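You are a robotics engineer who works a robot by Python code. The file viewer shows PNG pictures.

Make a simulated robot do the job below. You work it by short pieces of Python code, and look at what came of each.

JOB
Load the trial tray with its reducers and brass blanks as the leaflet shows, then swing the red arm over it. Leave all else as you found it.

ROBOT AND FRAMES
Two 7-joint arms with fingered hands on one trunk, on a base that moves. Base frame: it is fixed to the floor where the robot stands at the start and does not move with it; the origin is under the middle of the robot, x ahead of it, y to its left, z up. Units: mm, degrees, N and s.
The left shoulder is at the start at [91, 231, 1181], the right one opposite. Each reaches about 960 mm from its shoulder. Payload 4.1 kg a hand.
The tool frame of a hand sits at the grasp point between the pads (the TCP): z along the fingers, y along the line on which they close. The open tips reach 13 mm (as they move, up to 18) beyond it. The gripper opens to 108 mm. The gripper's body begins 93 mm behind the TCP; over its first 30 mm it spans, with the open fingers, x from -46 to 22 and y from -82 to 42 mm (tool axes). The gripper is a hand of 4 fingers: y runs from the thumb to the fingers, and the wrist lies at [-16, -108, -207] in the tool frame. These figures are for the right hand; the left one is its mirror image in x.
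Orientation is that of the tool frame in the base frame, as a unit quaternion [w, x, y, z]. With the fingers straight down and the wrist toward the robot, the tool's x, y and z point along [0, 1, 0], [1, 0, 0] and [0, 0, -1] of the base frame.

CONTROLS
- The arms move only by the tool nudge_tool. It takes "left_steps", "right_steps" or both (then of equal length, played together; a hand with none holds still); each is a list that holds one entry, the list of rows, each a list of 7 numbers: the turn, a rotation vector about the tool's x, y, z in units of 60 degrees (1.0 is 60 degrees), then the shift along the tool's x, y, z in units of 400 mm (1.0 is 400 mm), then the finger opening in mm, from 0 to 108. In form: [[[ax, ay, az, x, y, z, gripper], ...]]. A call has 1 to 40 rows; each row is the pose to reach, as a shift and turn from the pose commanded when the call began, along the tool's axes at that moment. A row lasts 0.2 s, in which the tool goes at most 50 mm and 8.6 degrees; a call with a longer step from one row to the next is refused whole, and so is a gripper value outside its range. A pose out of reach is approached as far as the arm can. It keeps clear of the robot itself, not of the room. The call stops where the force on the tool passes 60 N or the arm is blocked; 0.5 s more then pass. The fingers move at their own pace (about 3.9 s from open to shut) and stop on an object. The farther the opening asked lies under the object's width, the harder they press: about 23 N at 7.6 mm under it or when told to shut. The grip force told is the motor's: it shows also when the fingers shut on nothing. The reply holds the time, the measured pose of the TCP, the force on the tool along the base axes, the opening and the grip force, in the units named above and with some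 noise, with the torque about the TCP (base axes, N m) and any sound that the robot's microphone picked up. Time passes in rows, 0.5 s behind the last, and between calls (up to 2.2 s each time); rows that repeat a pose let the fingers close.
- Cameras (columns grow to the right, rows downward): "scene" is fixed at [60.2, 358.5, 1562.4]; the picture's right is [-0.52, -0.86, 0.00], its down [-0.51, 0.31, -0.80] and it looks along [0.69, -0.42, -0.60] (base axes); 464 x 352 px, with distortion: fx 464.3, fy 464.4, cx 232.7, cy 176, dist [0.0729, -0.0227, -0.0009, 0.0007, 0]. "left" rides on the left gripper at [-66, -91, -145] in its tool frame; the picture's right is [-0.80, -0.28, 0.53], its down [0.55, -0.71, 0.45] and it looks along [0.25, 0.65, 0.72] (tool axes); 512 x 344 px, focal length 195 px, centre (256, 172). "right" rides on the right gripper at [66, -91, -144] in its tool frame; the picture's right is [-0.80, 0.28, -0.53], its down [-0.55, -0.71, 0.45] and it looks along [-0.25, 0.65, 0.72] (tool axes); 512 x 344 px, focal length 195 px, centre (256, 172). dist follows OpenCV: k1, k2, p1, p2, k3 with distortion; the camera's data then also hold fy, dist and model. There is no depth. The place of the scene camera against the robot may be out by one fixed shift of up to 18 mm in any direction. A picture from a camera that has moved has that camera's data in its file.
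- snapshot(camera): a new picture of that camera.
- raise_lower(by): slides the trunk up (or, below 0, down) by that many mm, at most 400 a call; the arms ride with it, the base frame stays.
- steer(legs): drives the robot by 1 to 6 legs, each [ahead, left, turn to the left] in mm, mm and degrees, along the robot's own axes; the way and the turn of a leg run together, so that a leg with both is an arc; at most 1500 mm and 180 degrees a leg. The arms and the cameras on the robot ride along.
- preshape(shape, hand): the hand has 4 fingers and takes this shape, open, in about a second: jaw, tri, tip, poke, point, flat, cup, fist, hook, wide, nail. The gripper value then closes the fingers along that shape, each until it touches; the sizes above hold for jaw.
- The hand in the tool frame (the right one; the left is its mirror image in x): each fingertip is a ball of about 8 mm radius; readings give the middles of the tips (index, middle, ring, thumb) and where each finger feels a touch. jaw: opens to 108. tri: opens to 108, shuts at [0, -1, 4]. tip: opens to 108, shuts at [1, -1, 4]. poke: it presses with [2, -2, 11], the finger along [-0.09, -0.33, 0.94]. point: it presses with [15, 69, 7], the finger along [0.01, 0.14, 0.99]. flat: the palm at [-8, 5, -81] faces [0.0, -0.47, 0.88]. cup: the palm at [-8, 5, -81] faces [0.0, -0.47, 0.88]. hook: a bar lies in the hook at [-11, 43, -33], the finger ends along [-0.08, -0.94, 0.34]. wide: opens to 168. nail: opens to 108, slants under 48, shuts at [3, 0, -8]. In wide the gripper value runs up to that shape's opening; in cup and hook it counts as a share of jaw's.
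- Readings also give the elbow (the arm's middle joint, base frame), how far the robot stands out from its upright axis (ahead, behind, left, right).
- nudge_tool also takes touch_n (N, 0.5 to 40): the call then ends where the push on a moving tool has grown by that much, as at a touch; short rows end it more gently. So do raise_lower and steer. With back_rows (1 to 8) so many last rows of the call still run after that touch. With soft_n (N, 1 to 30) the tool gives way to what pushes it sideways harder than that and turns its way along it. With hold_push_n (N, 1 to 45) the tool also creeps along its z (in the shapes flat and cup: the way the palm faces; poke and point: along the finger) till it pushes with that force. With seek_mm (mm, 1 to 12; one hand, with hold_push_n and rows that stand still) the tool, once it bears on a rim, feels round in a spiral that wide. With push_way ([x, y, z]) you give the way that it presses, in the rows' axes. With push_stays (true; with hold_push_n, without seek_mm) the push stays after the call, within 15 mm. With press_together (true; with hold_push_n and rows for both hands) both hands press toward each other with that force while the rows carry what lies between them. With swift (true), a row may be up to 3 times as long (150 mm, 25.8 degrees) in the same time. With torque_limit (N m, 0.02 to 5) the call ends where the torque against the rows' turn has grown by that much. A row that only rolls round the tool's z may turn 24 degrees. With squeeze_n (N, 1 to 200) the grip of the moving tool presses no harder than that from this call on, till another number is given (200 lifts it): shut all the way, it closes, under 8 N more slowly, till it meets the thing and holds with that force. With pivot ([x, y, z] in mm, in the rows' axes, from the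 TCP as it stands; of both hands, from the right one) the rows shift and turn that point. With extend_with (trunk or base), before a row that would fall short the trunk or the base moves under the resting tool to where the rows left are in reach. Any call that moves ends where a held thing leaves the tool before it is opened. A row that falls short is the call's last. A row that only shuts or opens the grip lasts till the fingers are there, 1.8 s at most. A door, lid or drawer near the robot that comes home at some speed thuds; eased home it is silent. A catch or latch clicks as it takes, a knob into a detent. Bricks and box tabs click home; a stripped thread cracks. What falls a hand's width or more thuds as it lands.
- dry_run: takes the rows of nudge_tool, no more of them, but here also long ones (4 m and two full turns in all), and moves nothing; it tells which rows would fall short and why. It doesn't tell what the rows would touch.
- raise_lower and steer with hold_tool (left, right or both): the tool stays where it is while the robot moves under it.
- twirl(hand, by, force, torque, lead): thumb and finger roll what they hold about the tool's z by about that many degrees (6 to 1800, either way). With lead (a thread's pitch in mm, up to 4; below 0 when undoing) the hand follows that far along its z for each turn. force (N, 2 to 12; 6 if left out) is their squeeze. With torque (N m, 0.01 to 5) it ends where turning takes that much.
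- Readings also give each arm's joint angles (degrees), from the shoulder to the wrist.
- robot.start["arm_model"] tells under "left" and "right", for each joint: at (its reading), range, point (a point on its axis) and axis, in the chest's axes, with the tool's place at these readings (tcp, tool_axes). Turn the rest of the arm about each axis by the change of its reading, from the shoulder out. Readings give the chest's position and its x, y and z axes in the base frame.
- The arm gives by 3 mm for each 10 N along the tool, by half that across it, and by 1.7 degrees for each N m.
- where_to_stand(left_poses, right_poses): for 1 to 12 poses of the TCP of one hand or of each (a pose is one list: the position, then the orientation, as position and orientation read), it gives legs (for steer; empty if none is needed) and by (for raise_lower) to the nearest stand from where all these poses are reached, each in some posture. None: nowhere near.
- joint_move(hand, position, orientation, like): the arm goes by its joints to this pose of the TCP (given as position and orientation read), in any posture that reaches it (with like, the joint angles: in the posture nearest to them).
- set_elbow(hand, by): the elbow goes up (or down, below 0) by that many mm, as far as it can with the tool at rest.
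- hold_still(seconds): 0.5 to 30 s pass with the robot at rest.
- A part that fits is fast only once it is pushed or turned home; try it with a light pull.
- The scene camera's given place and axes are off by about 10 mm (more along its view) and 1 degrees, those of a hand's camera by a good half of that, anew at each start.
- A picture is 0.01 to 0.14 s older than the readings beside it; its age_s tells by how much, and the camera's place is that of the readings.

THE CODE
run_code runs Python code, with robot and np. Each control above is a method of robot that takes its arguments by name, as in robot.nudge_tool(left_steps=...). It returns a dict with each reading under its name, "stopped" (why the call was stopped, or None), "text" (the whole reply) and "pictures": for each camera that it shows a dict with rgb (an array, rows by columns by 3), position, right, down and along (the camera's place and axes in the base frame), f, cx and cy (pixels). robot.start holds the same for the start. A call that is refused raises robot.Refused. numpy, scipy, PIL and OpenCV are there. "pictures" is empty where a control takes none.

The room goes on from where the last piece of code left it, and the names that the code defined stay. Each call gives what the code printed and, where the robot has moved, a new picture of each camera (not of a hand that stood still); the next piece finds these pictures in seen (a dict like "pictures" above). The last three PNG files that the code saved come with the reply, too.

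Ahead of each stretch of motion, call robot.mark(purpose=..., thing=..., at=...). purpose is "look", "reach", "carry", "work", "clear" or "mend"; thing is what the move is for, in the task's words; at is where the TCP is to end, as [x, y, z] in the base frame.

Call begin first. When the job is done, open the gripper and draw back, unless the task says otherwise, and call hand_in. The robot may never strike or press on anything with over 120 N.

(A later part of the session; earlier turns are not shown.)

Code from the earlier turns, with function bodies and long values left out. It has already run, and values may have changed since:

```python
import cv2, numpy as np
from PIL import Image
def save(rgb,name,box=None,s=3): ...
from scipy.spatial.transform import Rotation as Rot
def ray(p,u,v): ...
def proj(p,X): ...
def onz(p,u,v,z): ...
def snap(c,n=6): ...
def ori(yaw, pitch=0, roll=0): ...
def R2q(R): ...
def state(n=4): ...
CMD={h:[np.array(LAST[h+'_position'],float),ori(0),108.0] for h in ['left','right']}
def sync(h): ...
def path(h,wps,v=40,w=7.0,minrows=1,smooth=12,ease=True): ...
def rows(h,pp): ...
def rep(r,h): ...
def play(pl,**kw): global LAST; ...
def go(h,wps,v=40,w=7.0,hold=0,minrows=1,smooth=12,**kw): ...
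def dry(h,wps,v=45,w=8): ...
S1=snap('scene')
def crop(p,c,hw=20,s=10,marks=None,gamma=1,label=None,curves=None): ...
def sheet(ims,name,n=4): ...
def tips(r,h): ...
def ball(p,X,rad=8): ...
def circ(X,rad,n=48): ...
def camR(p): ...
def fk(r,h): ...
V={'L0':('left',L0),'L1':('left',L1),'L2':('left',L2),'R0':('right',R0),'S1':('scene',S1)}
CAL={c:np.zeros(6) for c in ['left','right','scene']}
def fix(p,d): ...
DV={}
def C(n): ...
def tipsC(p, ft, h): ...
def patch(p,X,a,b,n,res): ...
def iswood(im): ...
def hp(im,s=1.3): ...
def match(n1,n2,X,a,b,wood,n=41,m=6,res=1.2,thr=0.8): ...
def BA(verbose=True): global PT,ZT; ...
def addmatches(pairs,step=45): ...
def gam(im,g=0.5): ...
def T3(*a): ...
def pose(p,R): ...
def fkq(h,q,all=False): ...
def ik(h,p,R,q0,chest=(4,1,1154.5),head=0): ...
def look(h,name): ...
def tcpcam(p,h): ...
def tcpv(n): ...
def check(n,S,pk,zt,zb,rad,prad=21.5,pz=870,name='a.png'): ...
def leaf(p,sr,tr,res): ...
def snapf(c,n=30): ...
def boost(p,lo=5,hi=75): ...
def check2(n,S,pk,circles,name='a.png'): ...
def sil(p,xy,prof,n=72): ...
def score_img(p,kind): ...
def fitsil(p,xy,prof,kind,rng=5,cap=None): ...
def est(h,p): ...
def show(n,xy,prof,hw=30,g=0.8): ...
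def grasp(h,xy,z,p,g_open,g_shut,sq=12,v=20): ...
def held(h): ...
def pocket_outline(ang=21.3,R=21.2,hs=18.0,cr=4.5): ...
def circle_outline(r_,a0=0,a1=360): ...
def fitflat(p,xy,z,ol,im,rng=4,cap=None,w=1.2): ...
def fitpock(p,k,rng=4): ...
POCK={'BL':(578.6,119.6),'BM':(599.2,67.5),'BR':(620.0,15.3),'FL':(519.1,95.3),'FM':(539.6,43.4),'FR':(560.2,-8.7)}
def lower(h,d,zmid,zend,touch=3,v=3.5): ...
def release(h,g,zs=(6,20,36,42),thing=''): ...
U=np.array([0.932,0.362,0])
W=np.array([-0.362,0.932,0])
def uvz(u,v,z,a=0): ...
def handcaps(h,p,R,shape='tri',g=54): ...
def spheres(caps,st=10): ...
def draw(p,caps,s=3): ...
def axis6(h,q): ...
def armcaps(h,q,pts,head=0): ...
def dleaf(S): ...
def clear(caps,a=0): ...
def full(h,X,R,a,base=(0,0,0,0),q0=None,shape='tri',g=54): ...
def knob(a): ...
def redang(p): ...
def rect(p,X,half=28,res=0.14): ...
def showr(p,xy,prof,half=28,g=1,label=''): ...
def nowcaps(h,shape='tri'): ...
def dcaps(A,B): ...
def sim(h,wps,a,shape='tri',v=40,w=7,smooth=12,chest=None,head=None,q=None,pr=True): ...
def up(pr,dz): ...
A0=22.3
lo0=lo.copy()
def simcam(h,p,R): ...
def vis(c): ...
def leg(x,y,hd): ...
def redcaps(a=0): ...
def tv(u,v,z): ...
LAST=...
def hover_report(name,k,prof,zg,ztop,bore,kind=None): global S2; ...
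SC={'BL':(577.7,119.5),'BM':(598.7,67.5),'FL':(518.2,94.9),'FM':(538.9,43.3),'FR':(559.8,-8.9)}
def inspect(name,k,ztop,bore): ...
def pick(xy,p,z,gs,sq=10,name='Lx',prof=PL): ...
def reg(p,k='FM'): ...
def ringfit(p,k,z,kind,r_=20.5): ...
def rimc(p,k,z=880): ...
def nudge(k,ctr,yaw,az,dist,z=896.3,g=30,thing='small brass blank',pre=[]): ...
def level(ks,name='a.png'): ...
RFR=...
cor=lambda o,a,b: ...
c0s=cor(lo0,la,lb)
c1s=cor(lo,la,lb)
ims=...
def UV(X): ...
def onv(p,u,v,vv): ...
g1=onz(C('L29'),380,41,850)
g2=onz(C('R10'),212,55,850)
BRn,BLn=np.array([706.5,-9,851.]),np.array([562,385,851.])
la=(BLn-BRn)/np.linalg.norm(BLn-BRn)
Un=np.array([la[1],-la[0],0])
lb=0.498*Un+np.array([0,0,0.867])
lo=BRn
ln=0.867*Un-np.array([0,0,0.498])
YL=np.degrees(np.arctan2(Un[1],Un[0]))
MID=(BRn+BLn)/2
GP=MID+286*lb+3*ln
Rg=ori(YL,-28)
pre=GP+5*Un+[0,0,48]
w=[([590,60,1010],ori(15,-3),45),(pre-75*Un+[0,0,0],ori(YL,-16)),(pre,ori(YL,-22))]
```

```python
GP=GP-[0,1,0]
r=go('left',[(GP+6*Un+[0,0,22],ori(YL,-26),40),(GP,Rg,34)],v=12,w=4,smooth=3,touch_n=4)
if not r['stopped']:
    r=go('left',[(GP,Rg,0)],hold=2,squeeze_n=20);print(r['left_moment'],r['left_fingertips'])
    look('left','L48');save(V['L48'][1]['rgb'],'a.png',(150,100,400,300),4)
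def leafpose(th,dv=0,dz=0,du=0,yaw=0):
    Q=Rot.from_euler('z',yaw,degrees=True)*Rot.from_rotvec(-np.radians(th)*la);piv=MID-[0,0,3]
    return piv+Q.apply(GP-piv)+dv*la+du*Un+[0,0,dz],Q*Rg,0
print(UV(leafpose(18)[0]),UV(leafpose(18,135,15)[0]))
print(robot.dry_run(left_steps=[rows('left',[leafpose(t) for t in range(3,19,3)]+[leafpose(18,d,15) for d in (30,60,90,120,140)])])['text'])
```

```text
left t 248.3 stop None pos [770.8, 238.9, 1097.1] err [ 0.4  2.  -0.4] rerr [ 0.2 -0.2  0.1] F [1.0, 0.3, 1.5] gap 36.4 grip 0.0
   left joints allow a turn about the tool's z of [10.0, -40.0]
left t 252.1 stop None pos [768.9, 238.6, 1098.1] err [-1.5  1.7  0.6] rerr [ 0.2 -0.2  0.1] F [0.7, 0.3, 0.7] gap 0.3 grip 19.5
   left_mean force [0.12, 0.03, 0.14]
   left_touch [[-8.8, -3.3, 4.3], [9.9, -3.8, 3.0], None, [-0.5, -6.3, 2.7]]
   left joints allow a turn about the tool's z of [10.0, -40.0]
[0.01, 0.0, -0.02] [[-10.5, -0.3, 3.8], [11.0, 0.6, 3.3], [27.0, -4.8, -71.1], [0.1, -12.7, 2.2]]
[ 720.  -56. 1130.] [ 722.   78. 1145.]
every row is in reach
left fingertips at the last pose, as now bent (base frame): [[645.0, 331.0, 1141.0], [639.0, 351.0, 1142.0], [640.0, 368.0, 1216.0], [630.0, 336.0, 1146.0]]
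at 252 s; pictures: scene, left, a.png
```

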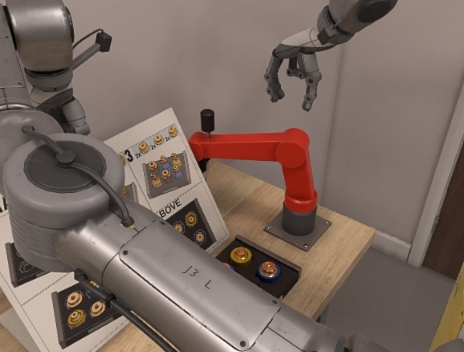

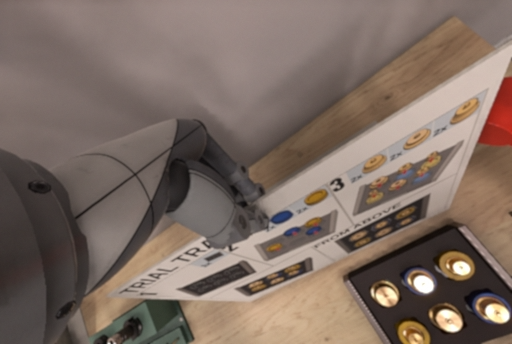

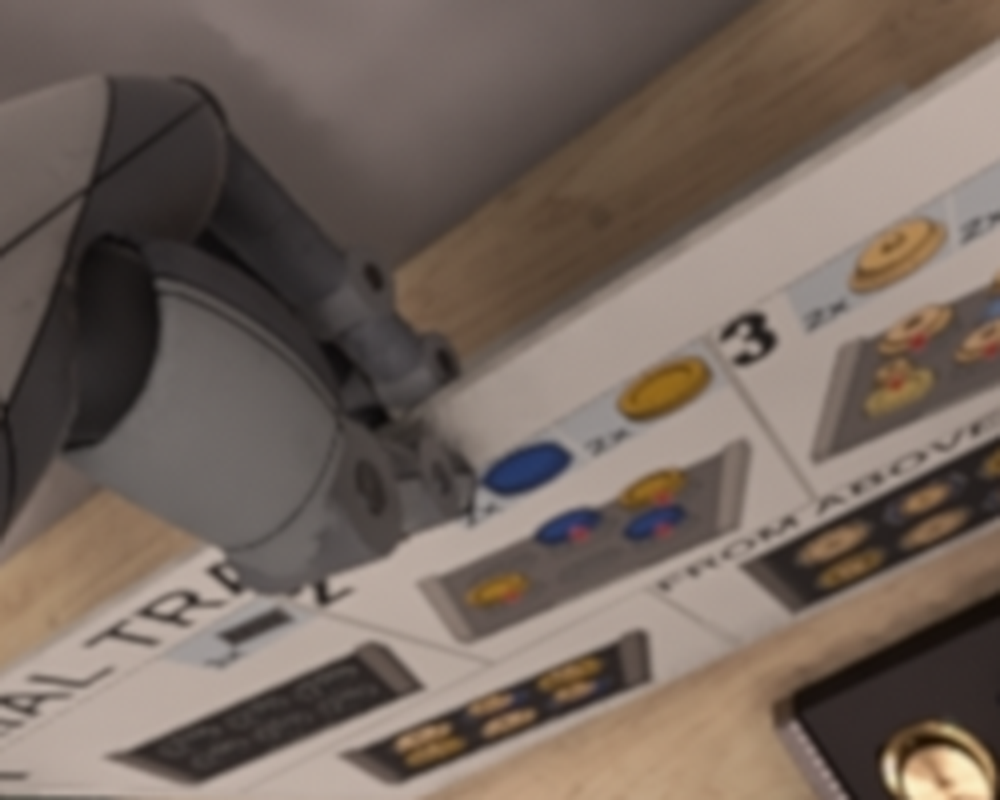

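```python
robot.mark(purpose='carry',thing="leaflet, out of the red arm's way",at=leafpose(18,135,15)[0].tolist())
pp=[leafpose(t,t/6,t/18) for t in (1,3,6,9,12,15,17)]+[leafpose(18,4,4),leafpose(18,6,9),leafpose(18,8,12)]
r=play({'left':pp+[pp[-1]]*2});print(r['left_moment'])
look('left','L49');rc=fix(snap('right'),CAL['right']);s=fix(snap('scene'),CAL['scene']+DV['S1'])
def leafwire(th,dv,dz):
    Q=Rot.from_rotvec(-np.radians(th)*la);piv=MID-[0,0,3];c=[lo,lo+420*la,lo+420*la+302*lb,lo+302*lb,lo]
    return piv+Q.apply(np.vstack([np.linspace(c[i],c[i+1],25) for i in range(4)])-piv)+dv*la+[0,0,dz]
def over(p,X,s_=2):
    im=cv2.resize(p['rgb'],None,fx=s_,fy=s_,interpolation=cv2.INTER_CUBIC)
    for m in proj(p,X[(X-p['position'])@p['along']>20]): cv2.circle(im,tuple(np.clip((m+0.5)*s_,-9e3,9e3).astype(int).tolist()),1,(0,255,0),-1)
    return im
Wl=leafwire(18,8,12);sheet([over(C('L49'),Wl),over(rc,Wl)],'a.png',1)
```

```text
left t 255.0 stop None pos [687.8, 216.4, 1141.2] err [-0.8  0.9 -0.8] rerr [-0.2 -0.1  0.1] F [-0.3, 0.9, -2.3] gap 0.3 grip 19.8
   left_mean force [0.03, -0.09, -2.83]
   left_touch [[-7.5, -3.9, 4.6], [9.6, -4.1, 3.2], None, [-0.8, -7.3, 3.6]]
   left joints allow a turn about the tool's z of [30.0, -100.0]
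[0.04, -0.02, -0.02]
at 255 s; pictures: scene, left, a.png
```

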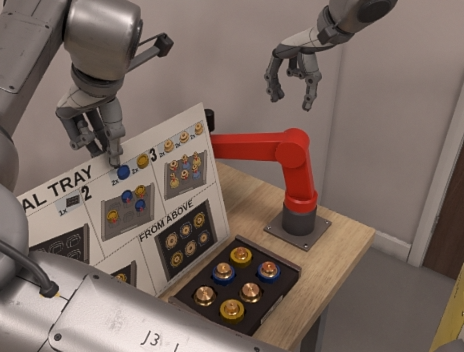

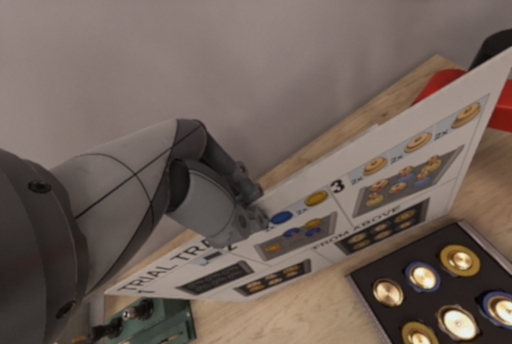

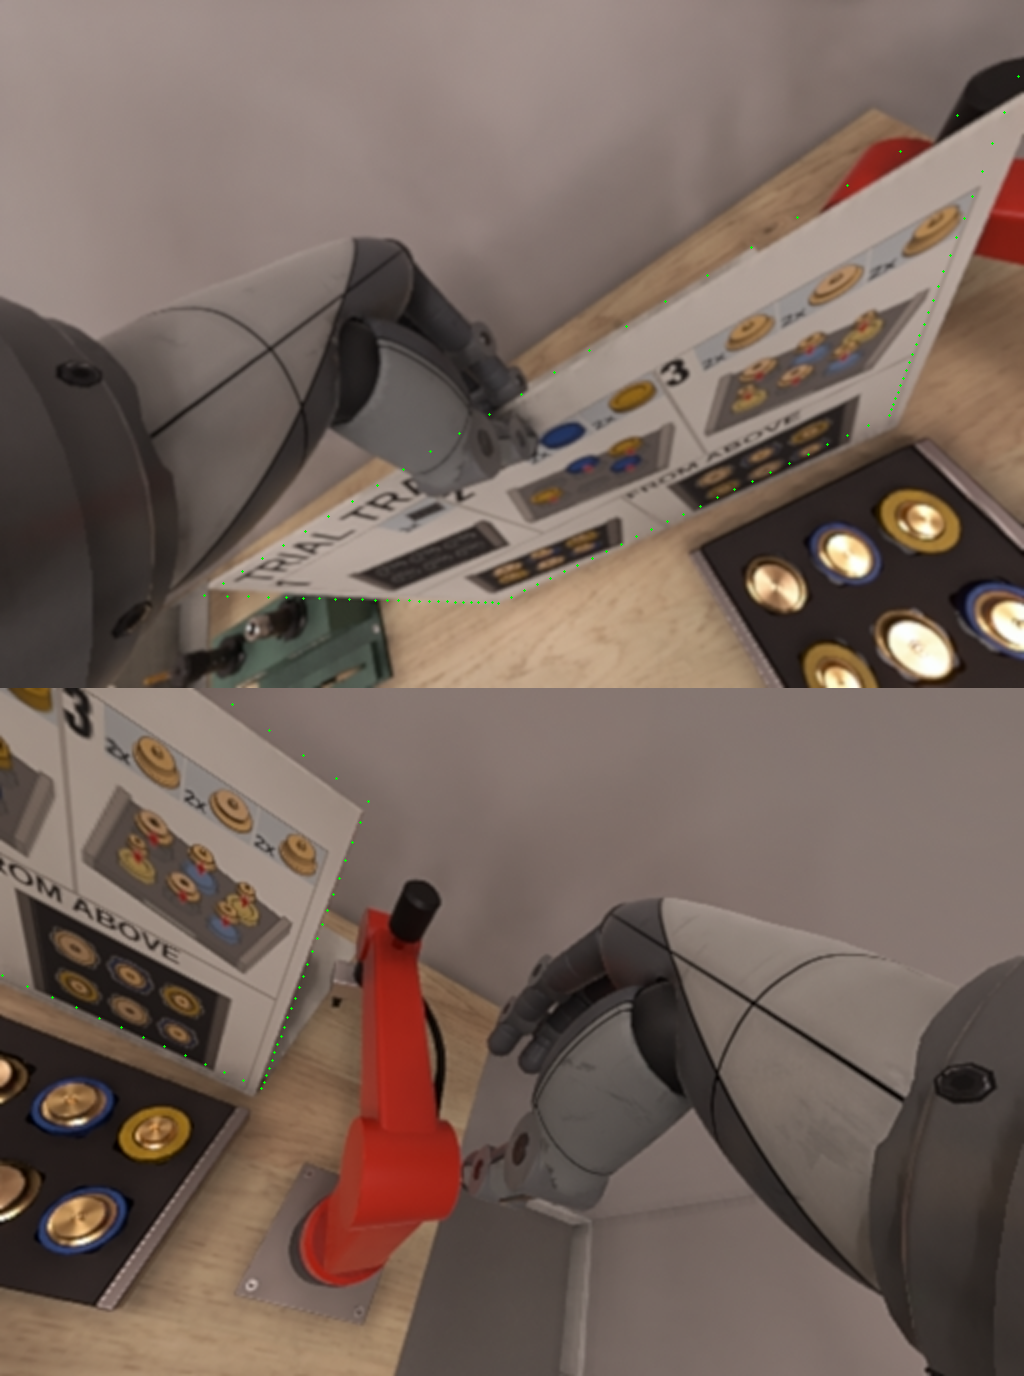

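```python
CMD['right'][0]=(np.array(LAST['right_position'])+tcpcam(snap('right',1),'right')[0]+CMD['right'][0])/3
K0=knob(22.3);Y0=14
tr=np.mean([POCK[k] for k in POCK],0);AE=redang(tr);print('tray centre',tr,'angle',AE)
for k in (0.5,0.7,1.0):
    print(k,robot.dry_run(right_steps=[rows('right',path('right',[(K0+[0,0,42],ori(Y0)),(K0,ori(Y0))],45,8)+[(knob(a),ori(Y0+k*(a-22.3)),12) for a in np.linspace(28,92,10)])])['text'].split('\n')[0])
pl=[leafpose(18,d,z) for d,z in [(12,14),(22,16),(38,18),(58,18),(80,18),(100,18),(116,18),(128,18),(135,18),(138,18)]]
pr=path('right',[(K0+[-10,-12,50],ori(Y0),48),(K0+[0,0,40],ori(Y0),48)],v=20,smooth=3)
r=play({'left':pl,'right':pr});print(r['left_moment'])
look('left','L50');look('right','R16');s=fix(snap('scene'),CAL['scene']+DV['S1'])
Wl=leafwire(18,138,18);sheet([over(C('L50'),Wl),over(C('R16'),np.vstack([Wl,circ([*K0[:2],1108],13)]))],'a.png',1)
Image.fromarray(over(s,Wl)).save('b.png')
```

```text
tray centre [570.3  54.1] angle 89.6142200911672
0.5 every row is in reach
0.7 every row is in reach
1.0 every row is in reach
left t 258.3 stop None pos [642.8, 337.9, 1148.2] err [-1.1  0.4  0.2] rerr [-0.   0.1  0.3] F [-0.6, -0.5, -3.5] gap 0.3 grip 19.6
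   left_touch [[-7.9, -4.3, 2.6], [7.6, -4.7, 1.3], None, [-0.9, -7.5, 3.3]]
   left joints allow a turn about the tool's z of [20.0, -110.0]
right t 258.3 stop None pos [796.0, -13.3, 1131.2] err [-0.4  1.1 -0.8] rerr [-0.1  0.1 -0. ] F [-0.1, 0.2, -0.7] gap 46.2 grip 0.1
   right joints allow a turn about the tool's z of [150.0, -40.0]
[-0.01, -0.01, 0.04]
at 258 s; pictures: scene, right, left, a.png, b.png
```

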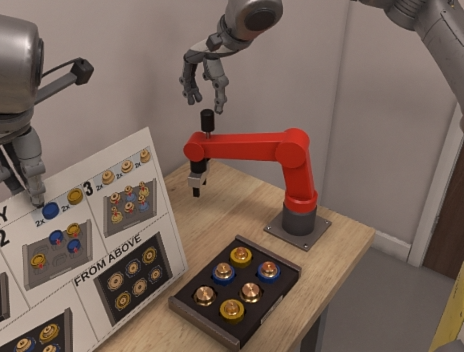

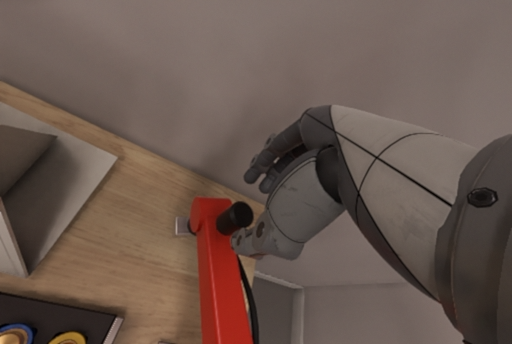

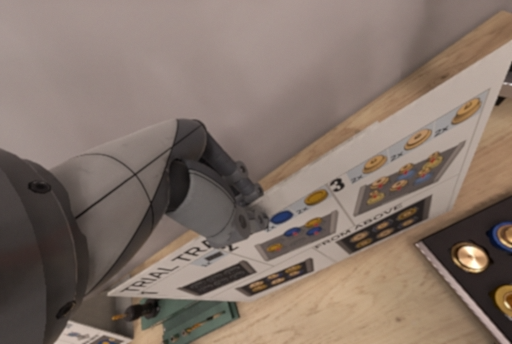

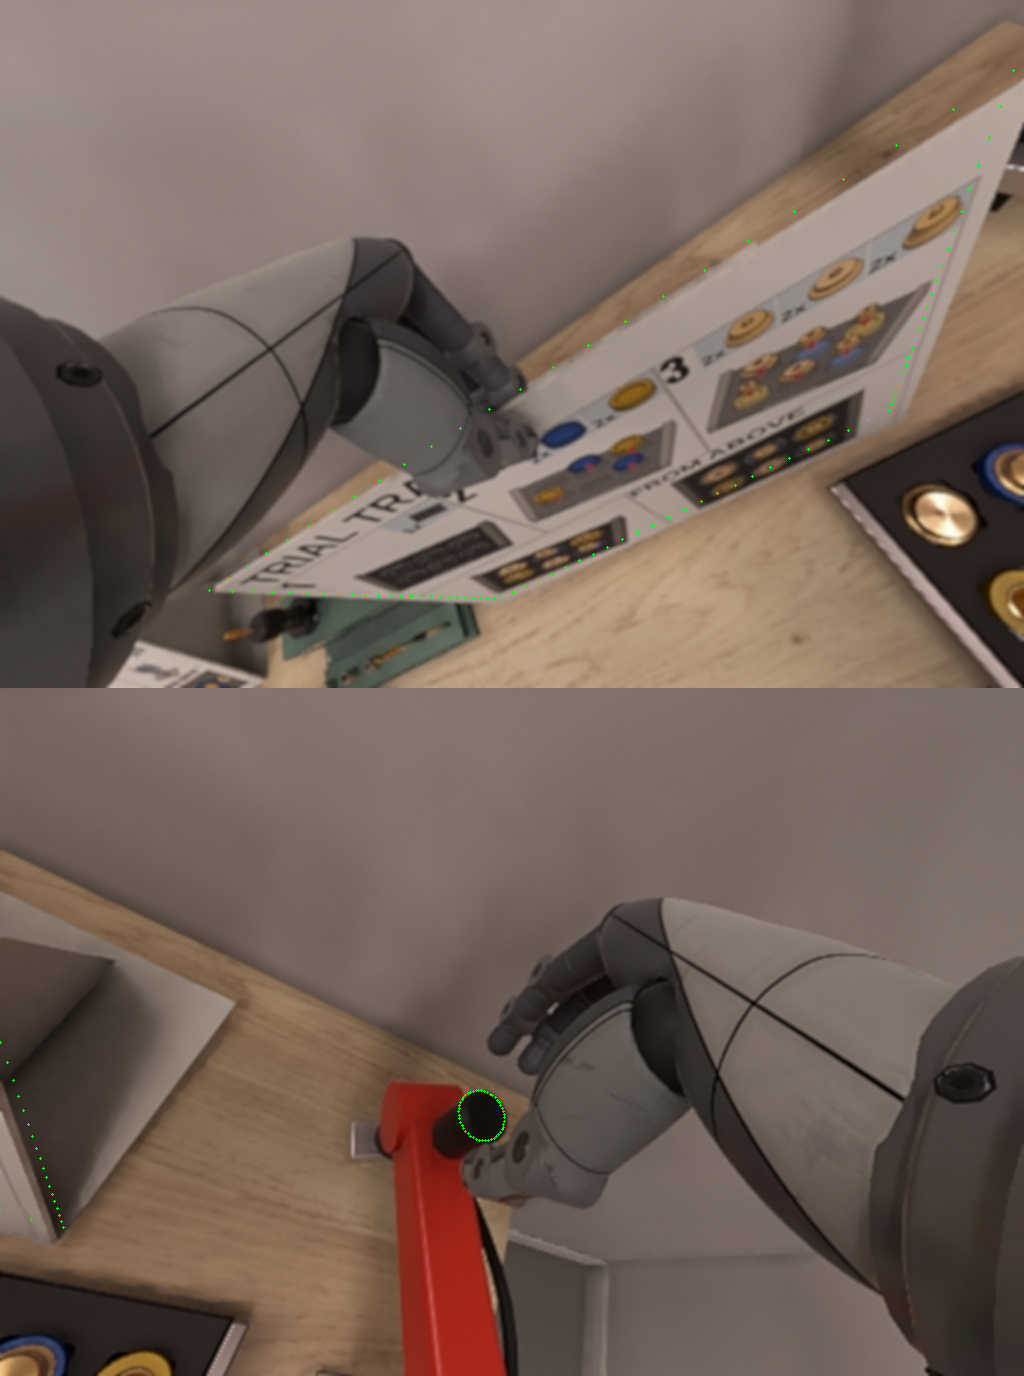

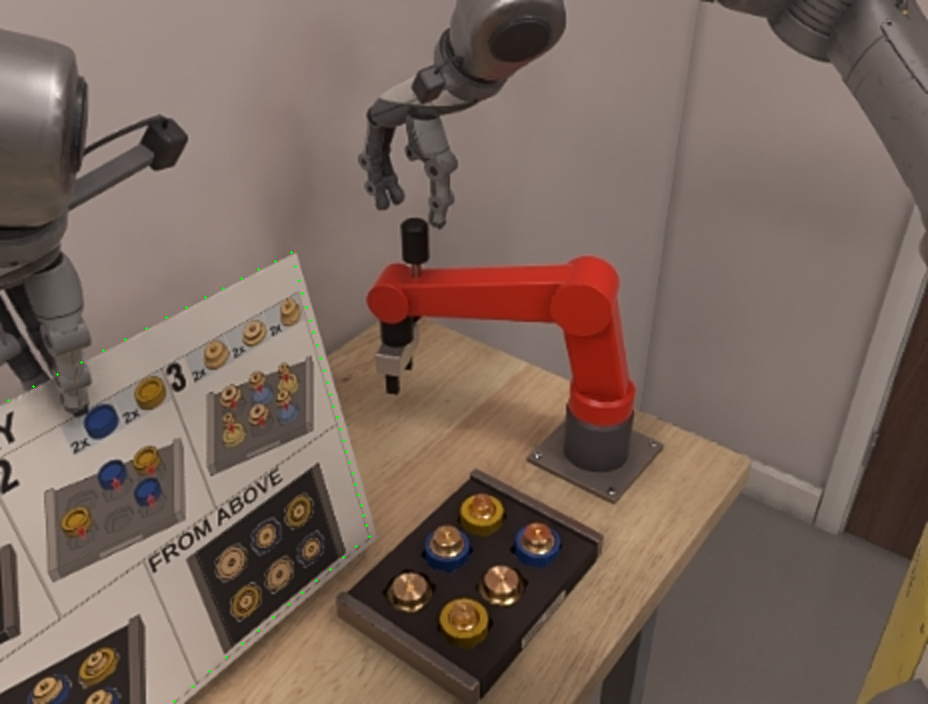

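```python
robot.mark(purpose='reach',thing="red arm's knob",at=K0.tolist())
pp=path('right',[(K0+[0.3,-0.7,0],None,44)],v=25);pp+=[(pp[-1][0],ori(Y0),12)]*2
play({'right':pp},squeeze_n=15);print(held('right'))
if held('right') is not None:
    robot.mark(purpose='work',thing='red arm',at=knob(90).tolist())
    kp=lambda a:(knob(a),ori(Y0+0.8*(a-22.3)),12)
    r=play({'right':[kp(a) for a in (24,28,33,39,45,51,57,62,66,68)]})
    if not r['stopped']:
        r=play({'right':[kp(a) for a in np.linspace(69.4,90,16)]},touch_n=5)
    print(redang(r['right_position']));print(r['text'])
    s=fix(snap('scene'),CAL['scene']+DV['S1']);save(s['rgb'],'a.png',(130,100,370,352),4)
```

```text
right t 260.9 stop None pos [795.4, -15.2, 1092.9] err [-1.3 -0.1  0.9] rerr [-0.1  0.1 -0.2] F [0.2, 0.2, 0.0] gap 18.0 grip 10.6
   right_mean force [-0.34, -0.3, -0.19]
   right_touch [[4.7, 11.8, 5.4], [-7.4, 12.8, 3.4], None, [-1.0, -13.8, 2.7]]
   right joints allow a turn about the tool's z of [320.0, -40.0]
(array([-2.4, -0.1]), np.float64(13.80822177659174))
right t 264.2 stop None pos [652.7, 48.3, 1092.0] err [-0.1  1.8  0. ] rerr [-0.   0.3 -0.1] F [0.8, -0.4, 0.0] gap 19.7 grip 15.9
   right_touch [[6.5, 11.8, 3.8], [-7.2, 14.5, 4.3], None, [-0.7, -13.5, 3.0]]
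   right joints allow a turn about the tool's z of [340.0, -30.0]
right t 268.6 stop None pos [576.7, 35.1, 1092.6] err [-0.8  3.   0.6] rerr [-0.1  0.   0.3] F [0.5, 0.9, -0.3] gap 18.4 grip 15.1
   right_touch [[5.5, 11.5, 3.8], [-7.8, 14.7, 3.8], None, [-2.0, -12.1, 3.4]]
   right joints allow a turn about the tool's z of [350.0, -20.0]
89.89469427444925
time_s: 268.6
left_position: [642.5, 338.8, 1146.9]
left_orientation: [-0.05, 0.568, 0.818, -0.072]
left_contact_force: [0.7, -0.1, -2.2]
left_moment: [0.03, -0.02, 0.02]
left_finger_gap: 0.3
left_grip_force: 19.9
left_shape: tri
left_fingertips: [[-11.1, -0.1, 4.2], [11.4, 0.2, 3.6], [27.0, -4.8, -71.1], [-0.4, -12.8, 3.1]]
left_touch: [[-10.8, -5.2, 2.7], [11.3, -5.1, 2.5], -, [-0.4, -8.1, 3.3]]
left_joint angles: [98.8, 60.1, -69.7, 83.8, -91.1, 83.9, -139.4]
left_elbow: [276.6, 475.1, 1300.6]
right_position: [576.7, 35.1, 1092.6]
right_orientation: [0.0, 0.187, 0.982, -0.001]
right_contact_force: [0.5, 0.9, -0.3]
right_moment: [0.02, 0.01, 0.06]
right_finger_gap: 18.4
right_grip_force: 15.1
right_shape: tri
right_fingertips: [[9.3, 14.2, 3.7], [-11.2, 18.8, 4.3], [-26.3, -4.0, -71.6], [-0.3, -17.9, 3.3]]
right_touch: [[5.5, 11.5, 3.8], [-7.8, 14.7, 3.8], -, [-2.0, -12.1, 3.4]]
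right_joint angles: [93.8, 69.5, -65.1, 124.8, -89.9, 64.6, -140.8]
right_elbow: [651.7, -389.3, 1290.5]
right joints allow a turn about the tool's z of: [350.0, -20.0]
trunk travel left (down, up): [-660.0, 280.0]
robot x, y, heading: [124.3, -94.5, 25.7]
stands out: [719.0, 289.0, 516.0, 564.0]
chest position: [129.3, -90.8, 1152.4]
chest axes: [[0.8995, 0.437, -0.0048], [-0.437, 0.8995, 0.0], [0.0043, 0.0021, 1.0]]
at 269 s; pictures: scene, right, a.png
```

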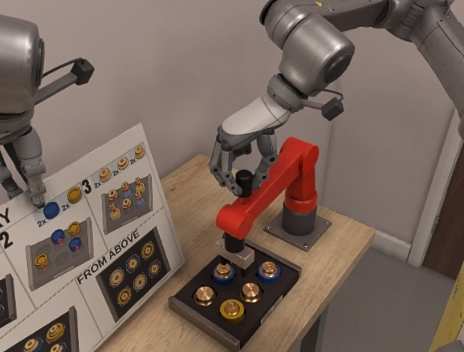

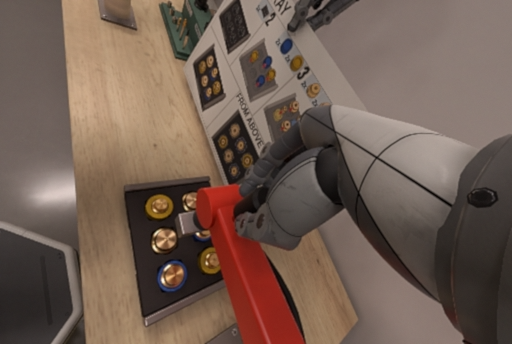

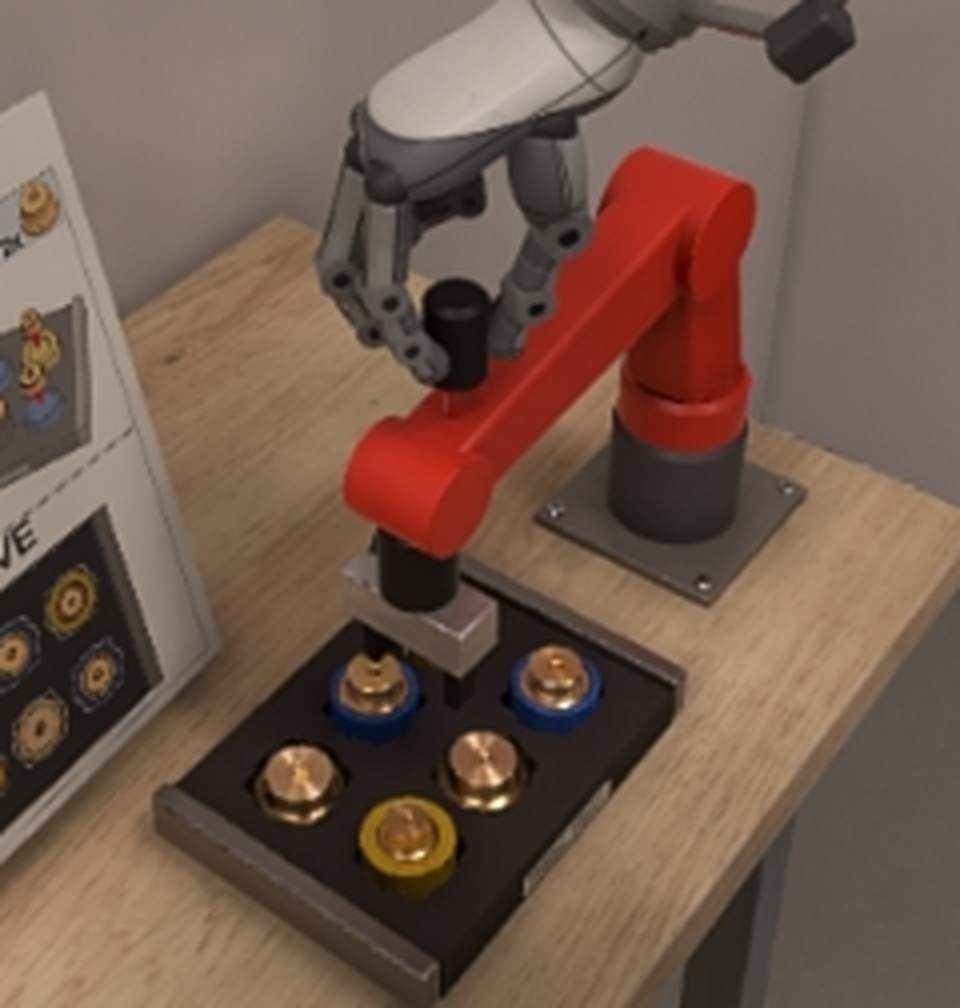

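```python
print(CMD['right'][0],CMD['right'][1].as_quat(),CMD['right'][2])
print(CMD['left'][0],CMD['left'][1].as_quat(),CMD['left'][2])
print(LAST['text'])
p=CMD['right'][0].copy()
print(dry('right',[(p+[0,0,50],None,50),(np.array([590,-90,1160.]),ori(50),50),(np.array([590,-220,1160.]),ori(30),50)]))
s=snap('scene'); save(s['rgb'],'s.png',None,2)
```

```text
[ 577.5   32.1 1092. ] [0.2 1.  0.  0. ] 12
[ 643.9  337.5 1148. ] [ 0.6  0.8 -0.1 -0. ] 0
time_s: 268.6
left_position: [642.5, 338.8, 1146.9]
left_orientation: [-0.05, 0.568, 0.818, -0.072]
left_contact_force: [0.7, -0.1, -2.2]
left_moment: [0.03, -0.02, 0.02]
left_finger_gap: 0.3
left_grip_force: 19.9
left_shape: tri
left_fingertips: [[-11.1, -0.1, 4.2], [11.4, 0.2, 3.6], [27.0, -4.8, -71.1], [-0.4, -12.8, 3.1]]
left_touch: [[-10.8, -5.2, 2.7], [11.3, -5.1, 2.5], -, [-0.4, -8.1, 3.3]]
left_joint angles: [98.8, 60.1, -69.7, 83.8, -91.1, 83.9, -139.4]
left_elbow: [276.6, 475.1, 1300.6]
right_position: [576.7, 35.1, 1092.6]
right_orientation: [0.0, 0.187, 0.982, -0.001]
right_contact_force: [0.5, 0.9, -0.3]
right_moment: [0.02, 0.01, 0.06]
right_finger_gap: 18.4
right_grip_force: 15.1
right_shape: tri
right_fingertips: [[9.3, 14.2, 3.7], [-11.2, 18.8, 4.3], [-26.3, -4.0, -71.6], [-0.3, -17.9, 3.3]]
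right_touch: [[5.5, 11.5, 3.8], [-7.8, 14.7, 3.8], -, [-2.0, -12.1, 3.4]]
right_joint angles: [93.8, 69.5, -65.1, 124.8, -89.9, 64.6, -140.8]
right_elbow: [651.7, -389.3, 1290.5]
right joints allow a turn about the tool's z of: [350.0, -20.0]
trunk travel left (down, up): [-660.0, 280.0]
robot x, y, heading: [124.3, -94.5, 25.7]
stands out: [719.0, 289.0, 516.0, 564.0]
chest position: [129.3, -90.8, 1152.4]
chest axes: [[0.8995, 0.437, -0.0048], [-0.437, 0.8995, 0.0], [0.0043, 0.0021, 1.0]]
every row is in reach
right fingertips at the last pose, as now bent (base frame): [[596.0, -203.0, 1156.0], [610.0, -217.0, 1156.0], [598.0, -243.0, 1231.0], [573.0, -227.0, 1157.0]]
{'stopped': None, 'text': 'every row is in reach\nright fingertips at the last pose, as now bent (base frame): [[596.0, -203.0, 1156.0], [610.0, -217.0, 1156.0], [598.0, -243.0, 1231.0], [573.0, -227.0, 1157.0]]', 'every row is in reach': '', 'right fingertips at the last pose, as now bent (base frame)': [[596.0, -203.0, 1156.0], [610.0, -217.0, 1156.0], [598.0, -243.0, 1231.0], [573.0, -227.0, 1157.0]], 'pictures': {}}
at 269 s; pictures: scene, s.png
```

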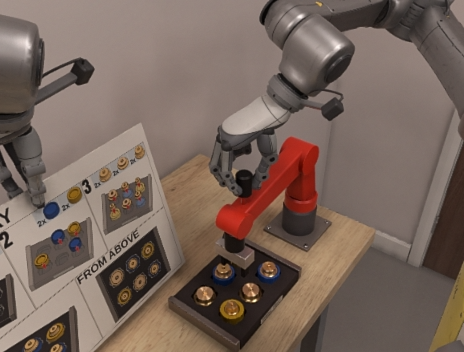

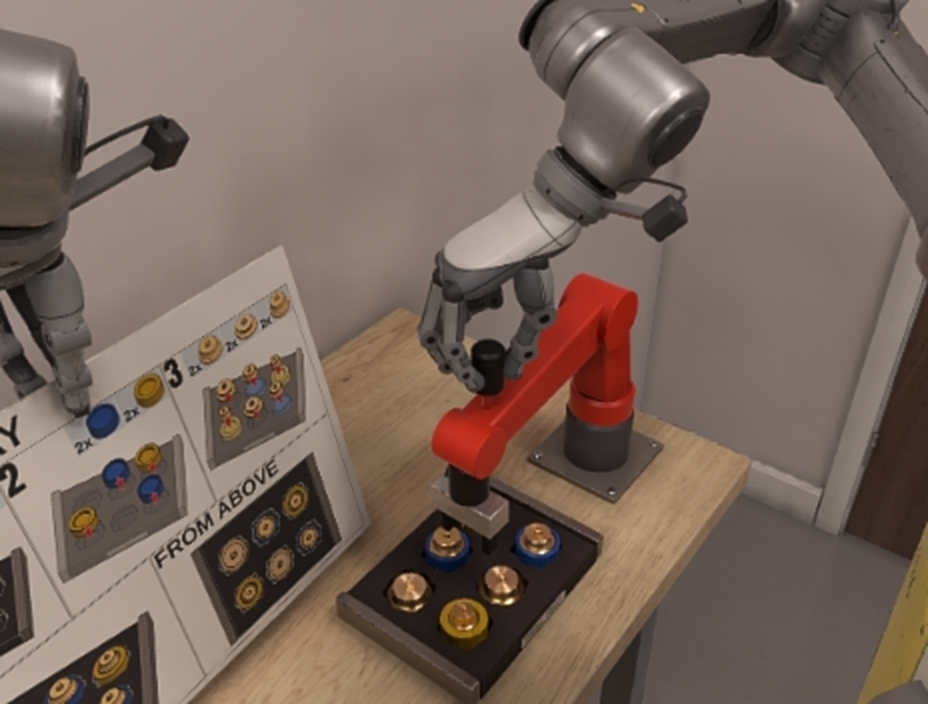

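```python
p,R,_=CMD['right']; p=p.copy()
end=np.array([590,-220,1165.])
robot.mark(purpose='clear',thing='red arm',at=[float(a) for a in end])
r=play({'right':[(p,R,52),(p+[0,0,5],R,52),(p+[0,0,22],R,52),(p+[0,0,45],R,52),(p+[0,0,55],R,52)]})
print(r['right_finger_gap'],r['right_contact_force'],r['stopped'])
if not r['stopped'] and np.linalg.norm(r['right_contact_force'])<3:
    r=go('right',[(np.array([585,-40,1165.]),ori(58),52),(end,ori(30),52)],v=42)
s=snap('scene'); save(s['rgb'],'s.png',None,2)
import inspect
```

```text
right t 271.3 stop None pos [576.4, 34.0, 1146.9] err [-1.1  1.9 -0.1] rerr [-0.1  0.   0.2] F [0.3, -0.1, 0.2] gap 52.0 grip 0.0
   right joints allow a turn about the tool's z of [350.0, -20.0]
52.0 [0.3, -0.1, 0.2] None
right t 273.4 stop None pos [589.1, -219.8, 1164.8] err [-0.9  0.2 -0.2] rerr [ 0.1  0.2 -0.2] F [-0.5, -0.9, 0.1] gap 52.0 grip 0.0
   right joints allow a turn about the tool's z of [320.0, -20.0]
at 273 s; pictures: scene, right, s.png
```

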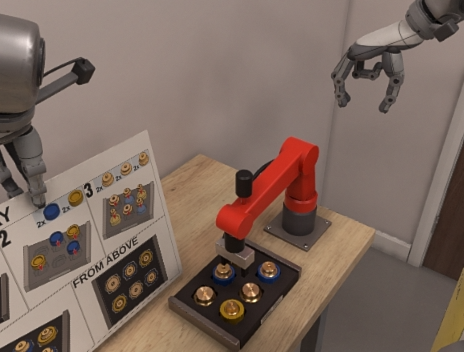

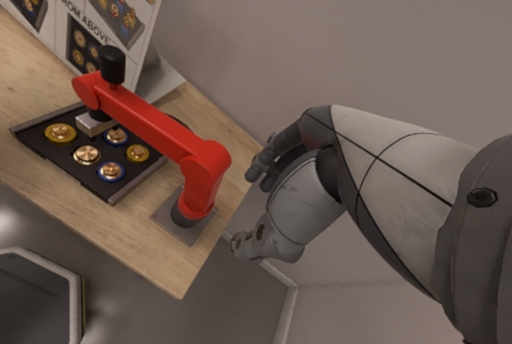

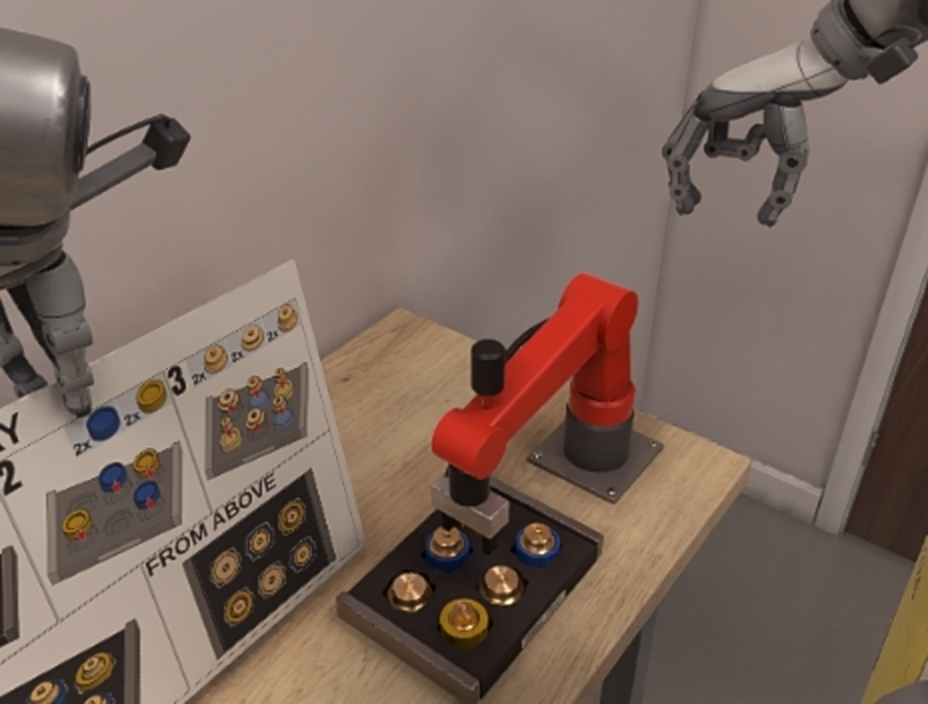

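```python
print(LAST['text'])
s=snap('scene'); l=snap('left'); rr=snap('right')
X=leafwire(18,138,18)
from PIL import Image
Image.fromarray(over(s,X)).save('a.png');Image.fromarray(over(l,X)).save('b.png');Image.fromarray(over(rr,X)).save('c.png')
print(lo,la,lb,Un,MID,GP)
```

```text
time_s: 273.4
left_position: [643.1, 338.5, 1146.8]
left_orientation: [-0.051, 0.568, 0.818, -0.072]
left_contact_force: [-0.5, 0.1, -2.5]
left_moment: [0.02, 0.01, -0.04]
left_finger_gap: 0.3
left_grip_force: 20.2
left_shape: tri
left_fingertips: [[-11.2, -2.6, 3.0], [12.7, 0.9, 3.2], [27.0, -4.8, -71.1], [0.1, -13.4, 2.4]]
left_touch: [[-10.6, -6.3, 3.2], [12.9, -4.0, 3.5], -, [-0.6, -9.0, 3.4]]
left_joint angles: [98.7, 59.9, -69.8, 83.4, -91.1, 83.9, -139.6]
left_elbow: [276.1, 474.6, 1303.8]
right_position: [589.1, -219.8, 1164.8]
right_orientation: [-0.002, 0.501, 0.865, 0.0]
right_contact_force: [-0.5, -0.9, 0.1]
right_moment: [-0.01, -0.03, -0.01]
right_finger_gap: 52.0
right_grip_force: 0.0
right_shape: tri
right_fingertips: [[10.2, 34.3, 3.8], [-9.7, 34.1, 4.5], [-27.2, -8.8, -59.7], [-2.0, -33.8, 3.4]]
right_joint angles: [95.3, 117.2, -58.8, 134.8, -74.0, 75.6, -138.5]
right_elbow: [429.6, -605.1, 1298.3]
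right joints allow a turn about the tool's z of: [320.0, -20.0]
trunk travel left (down, up): [-660.0, 280.0]
robot x, y, heading: [124.3, -94.4, 25.7]
stands out: [720.0, 289.0, 514.0, 677.0]
chest position: [127.6, -91.9, 1152.6]
chest axes: [[0.8994, 0.4371, -0.0036], [-0.4371, 0.8994, 0.0006], [0.0035, 0.0011, 1.0]]
[706.5  -9.  851. ] [-0.3  0.9  0. ] [0.5 0.2 0.9] [0.9 0.3 0. ] [634.2 188.  851. ] [ 770.4  236.9 1097.5]
at 273 s; pictures: a.png, b.png, c.png
```

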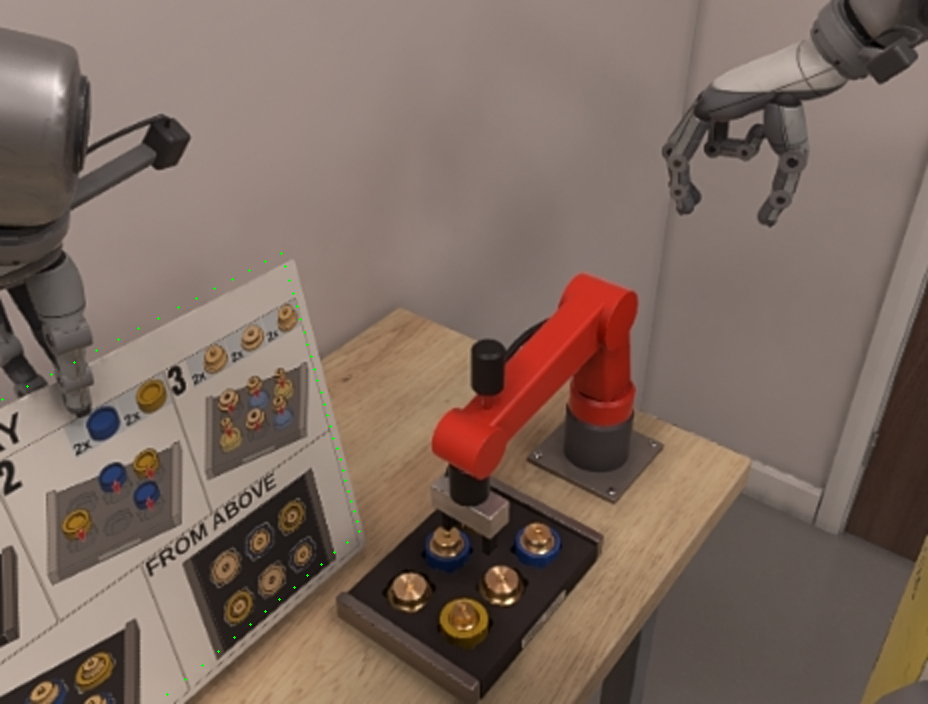

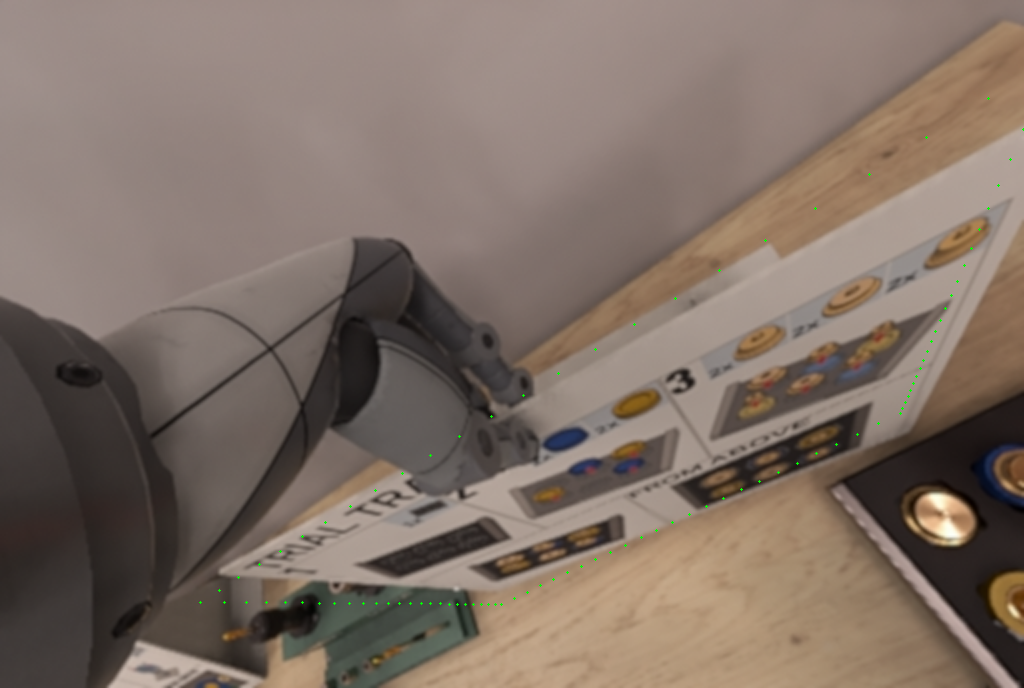

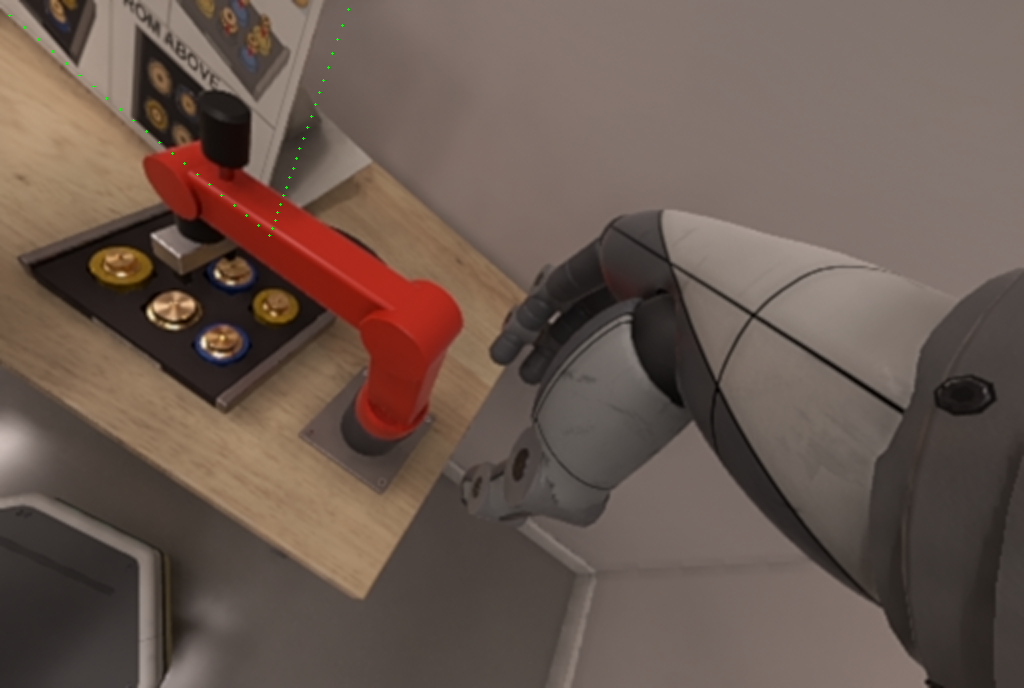

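```python
print(CAL.keys())
sf=fix(s,CAL['scene']) if 'scene' in CAL else s
lf=fix(l,CAL['left']); rf=fix(rr,CAL['right'])
print(s['position'],S1['position'],s['along'],S1['along'])
Image.fromarray(over(sf,X)).save('a.png');Image.fromarray(over(lf,X)).save('b.png');Image.fromarray(over(rf,X)).save('c.png')
```

```text
dict_keys(['left', 'right', 'scene'])
[  60.2  358.5 1562.4] [  60.2  358.5 1562.4] [ 0.7 -0.4 -0.6] [ 0.7 -0.4 -0.6]
at 273 s; pictures: a.png, b.png, c.png
```

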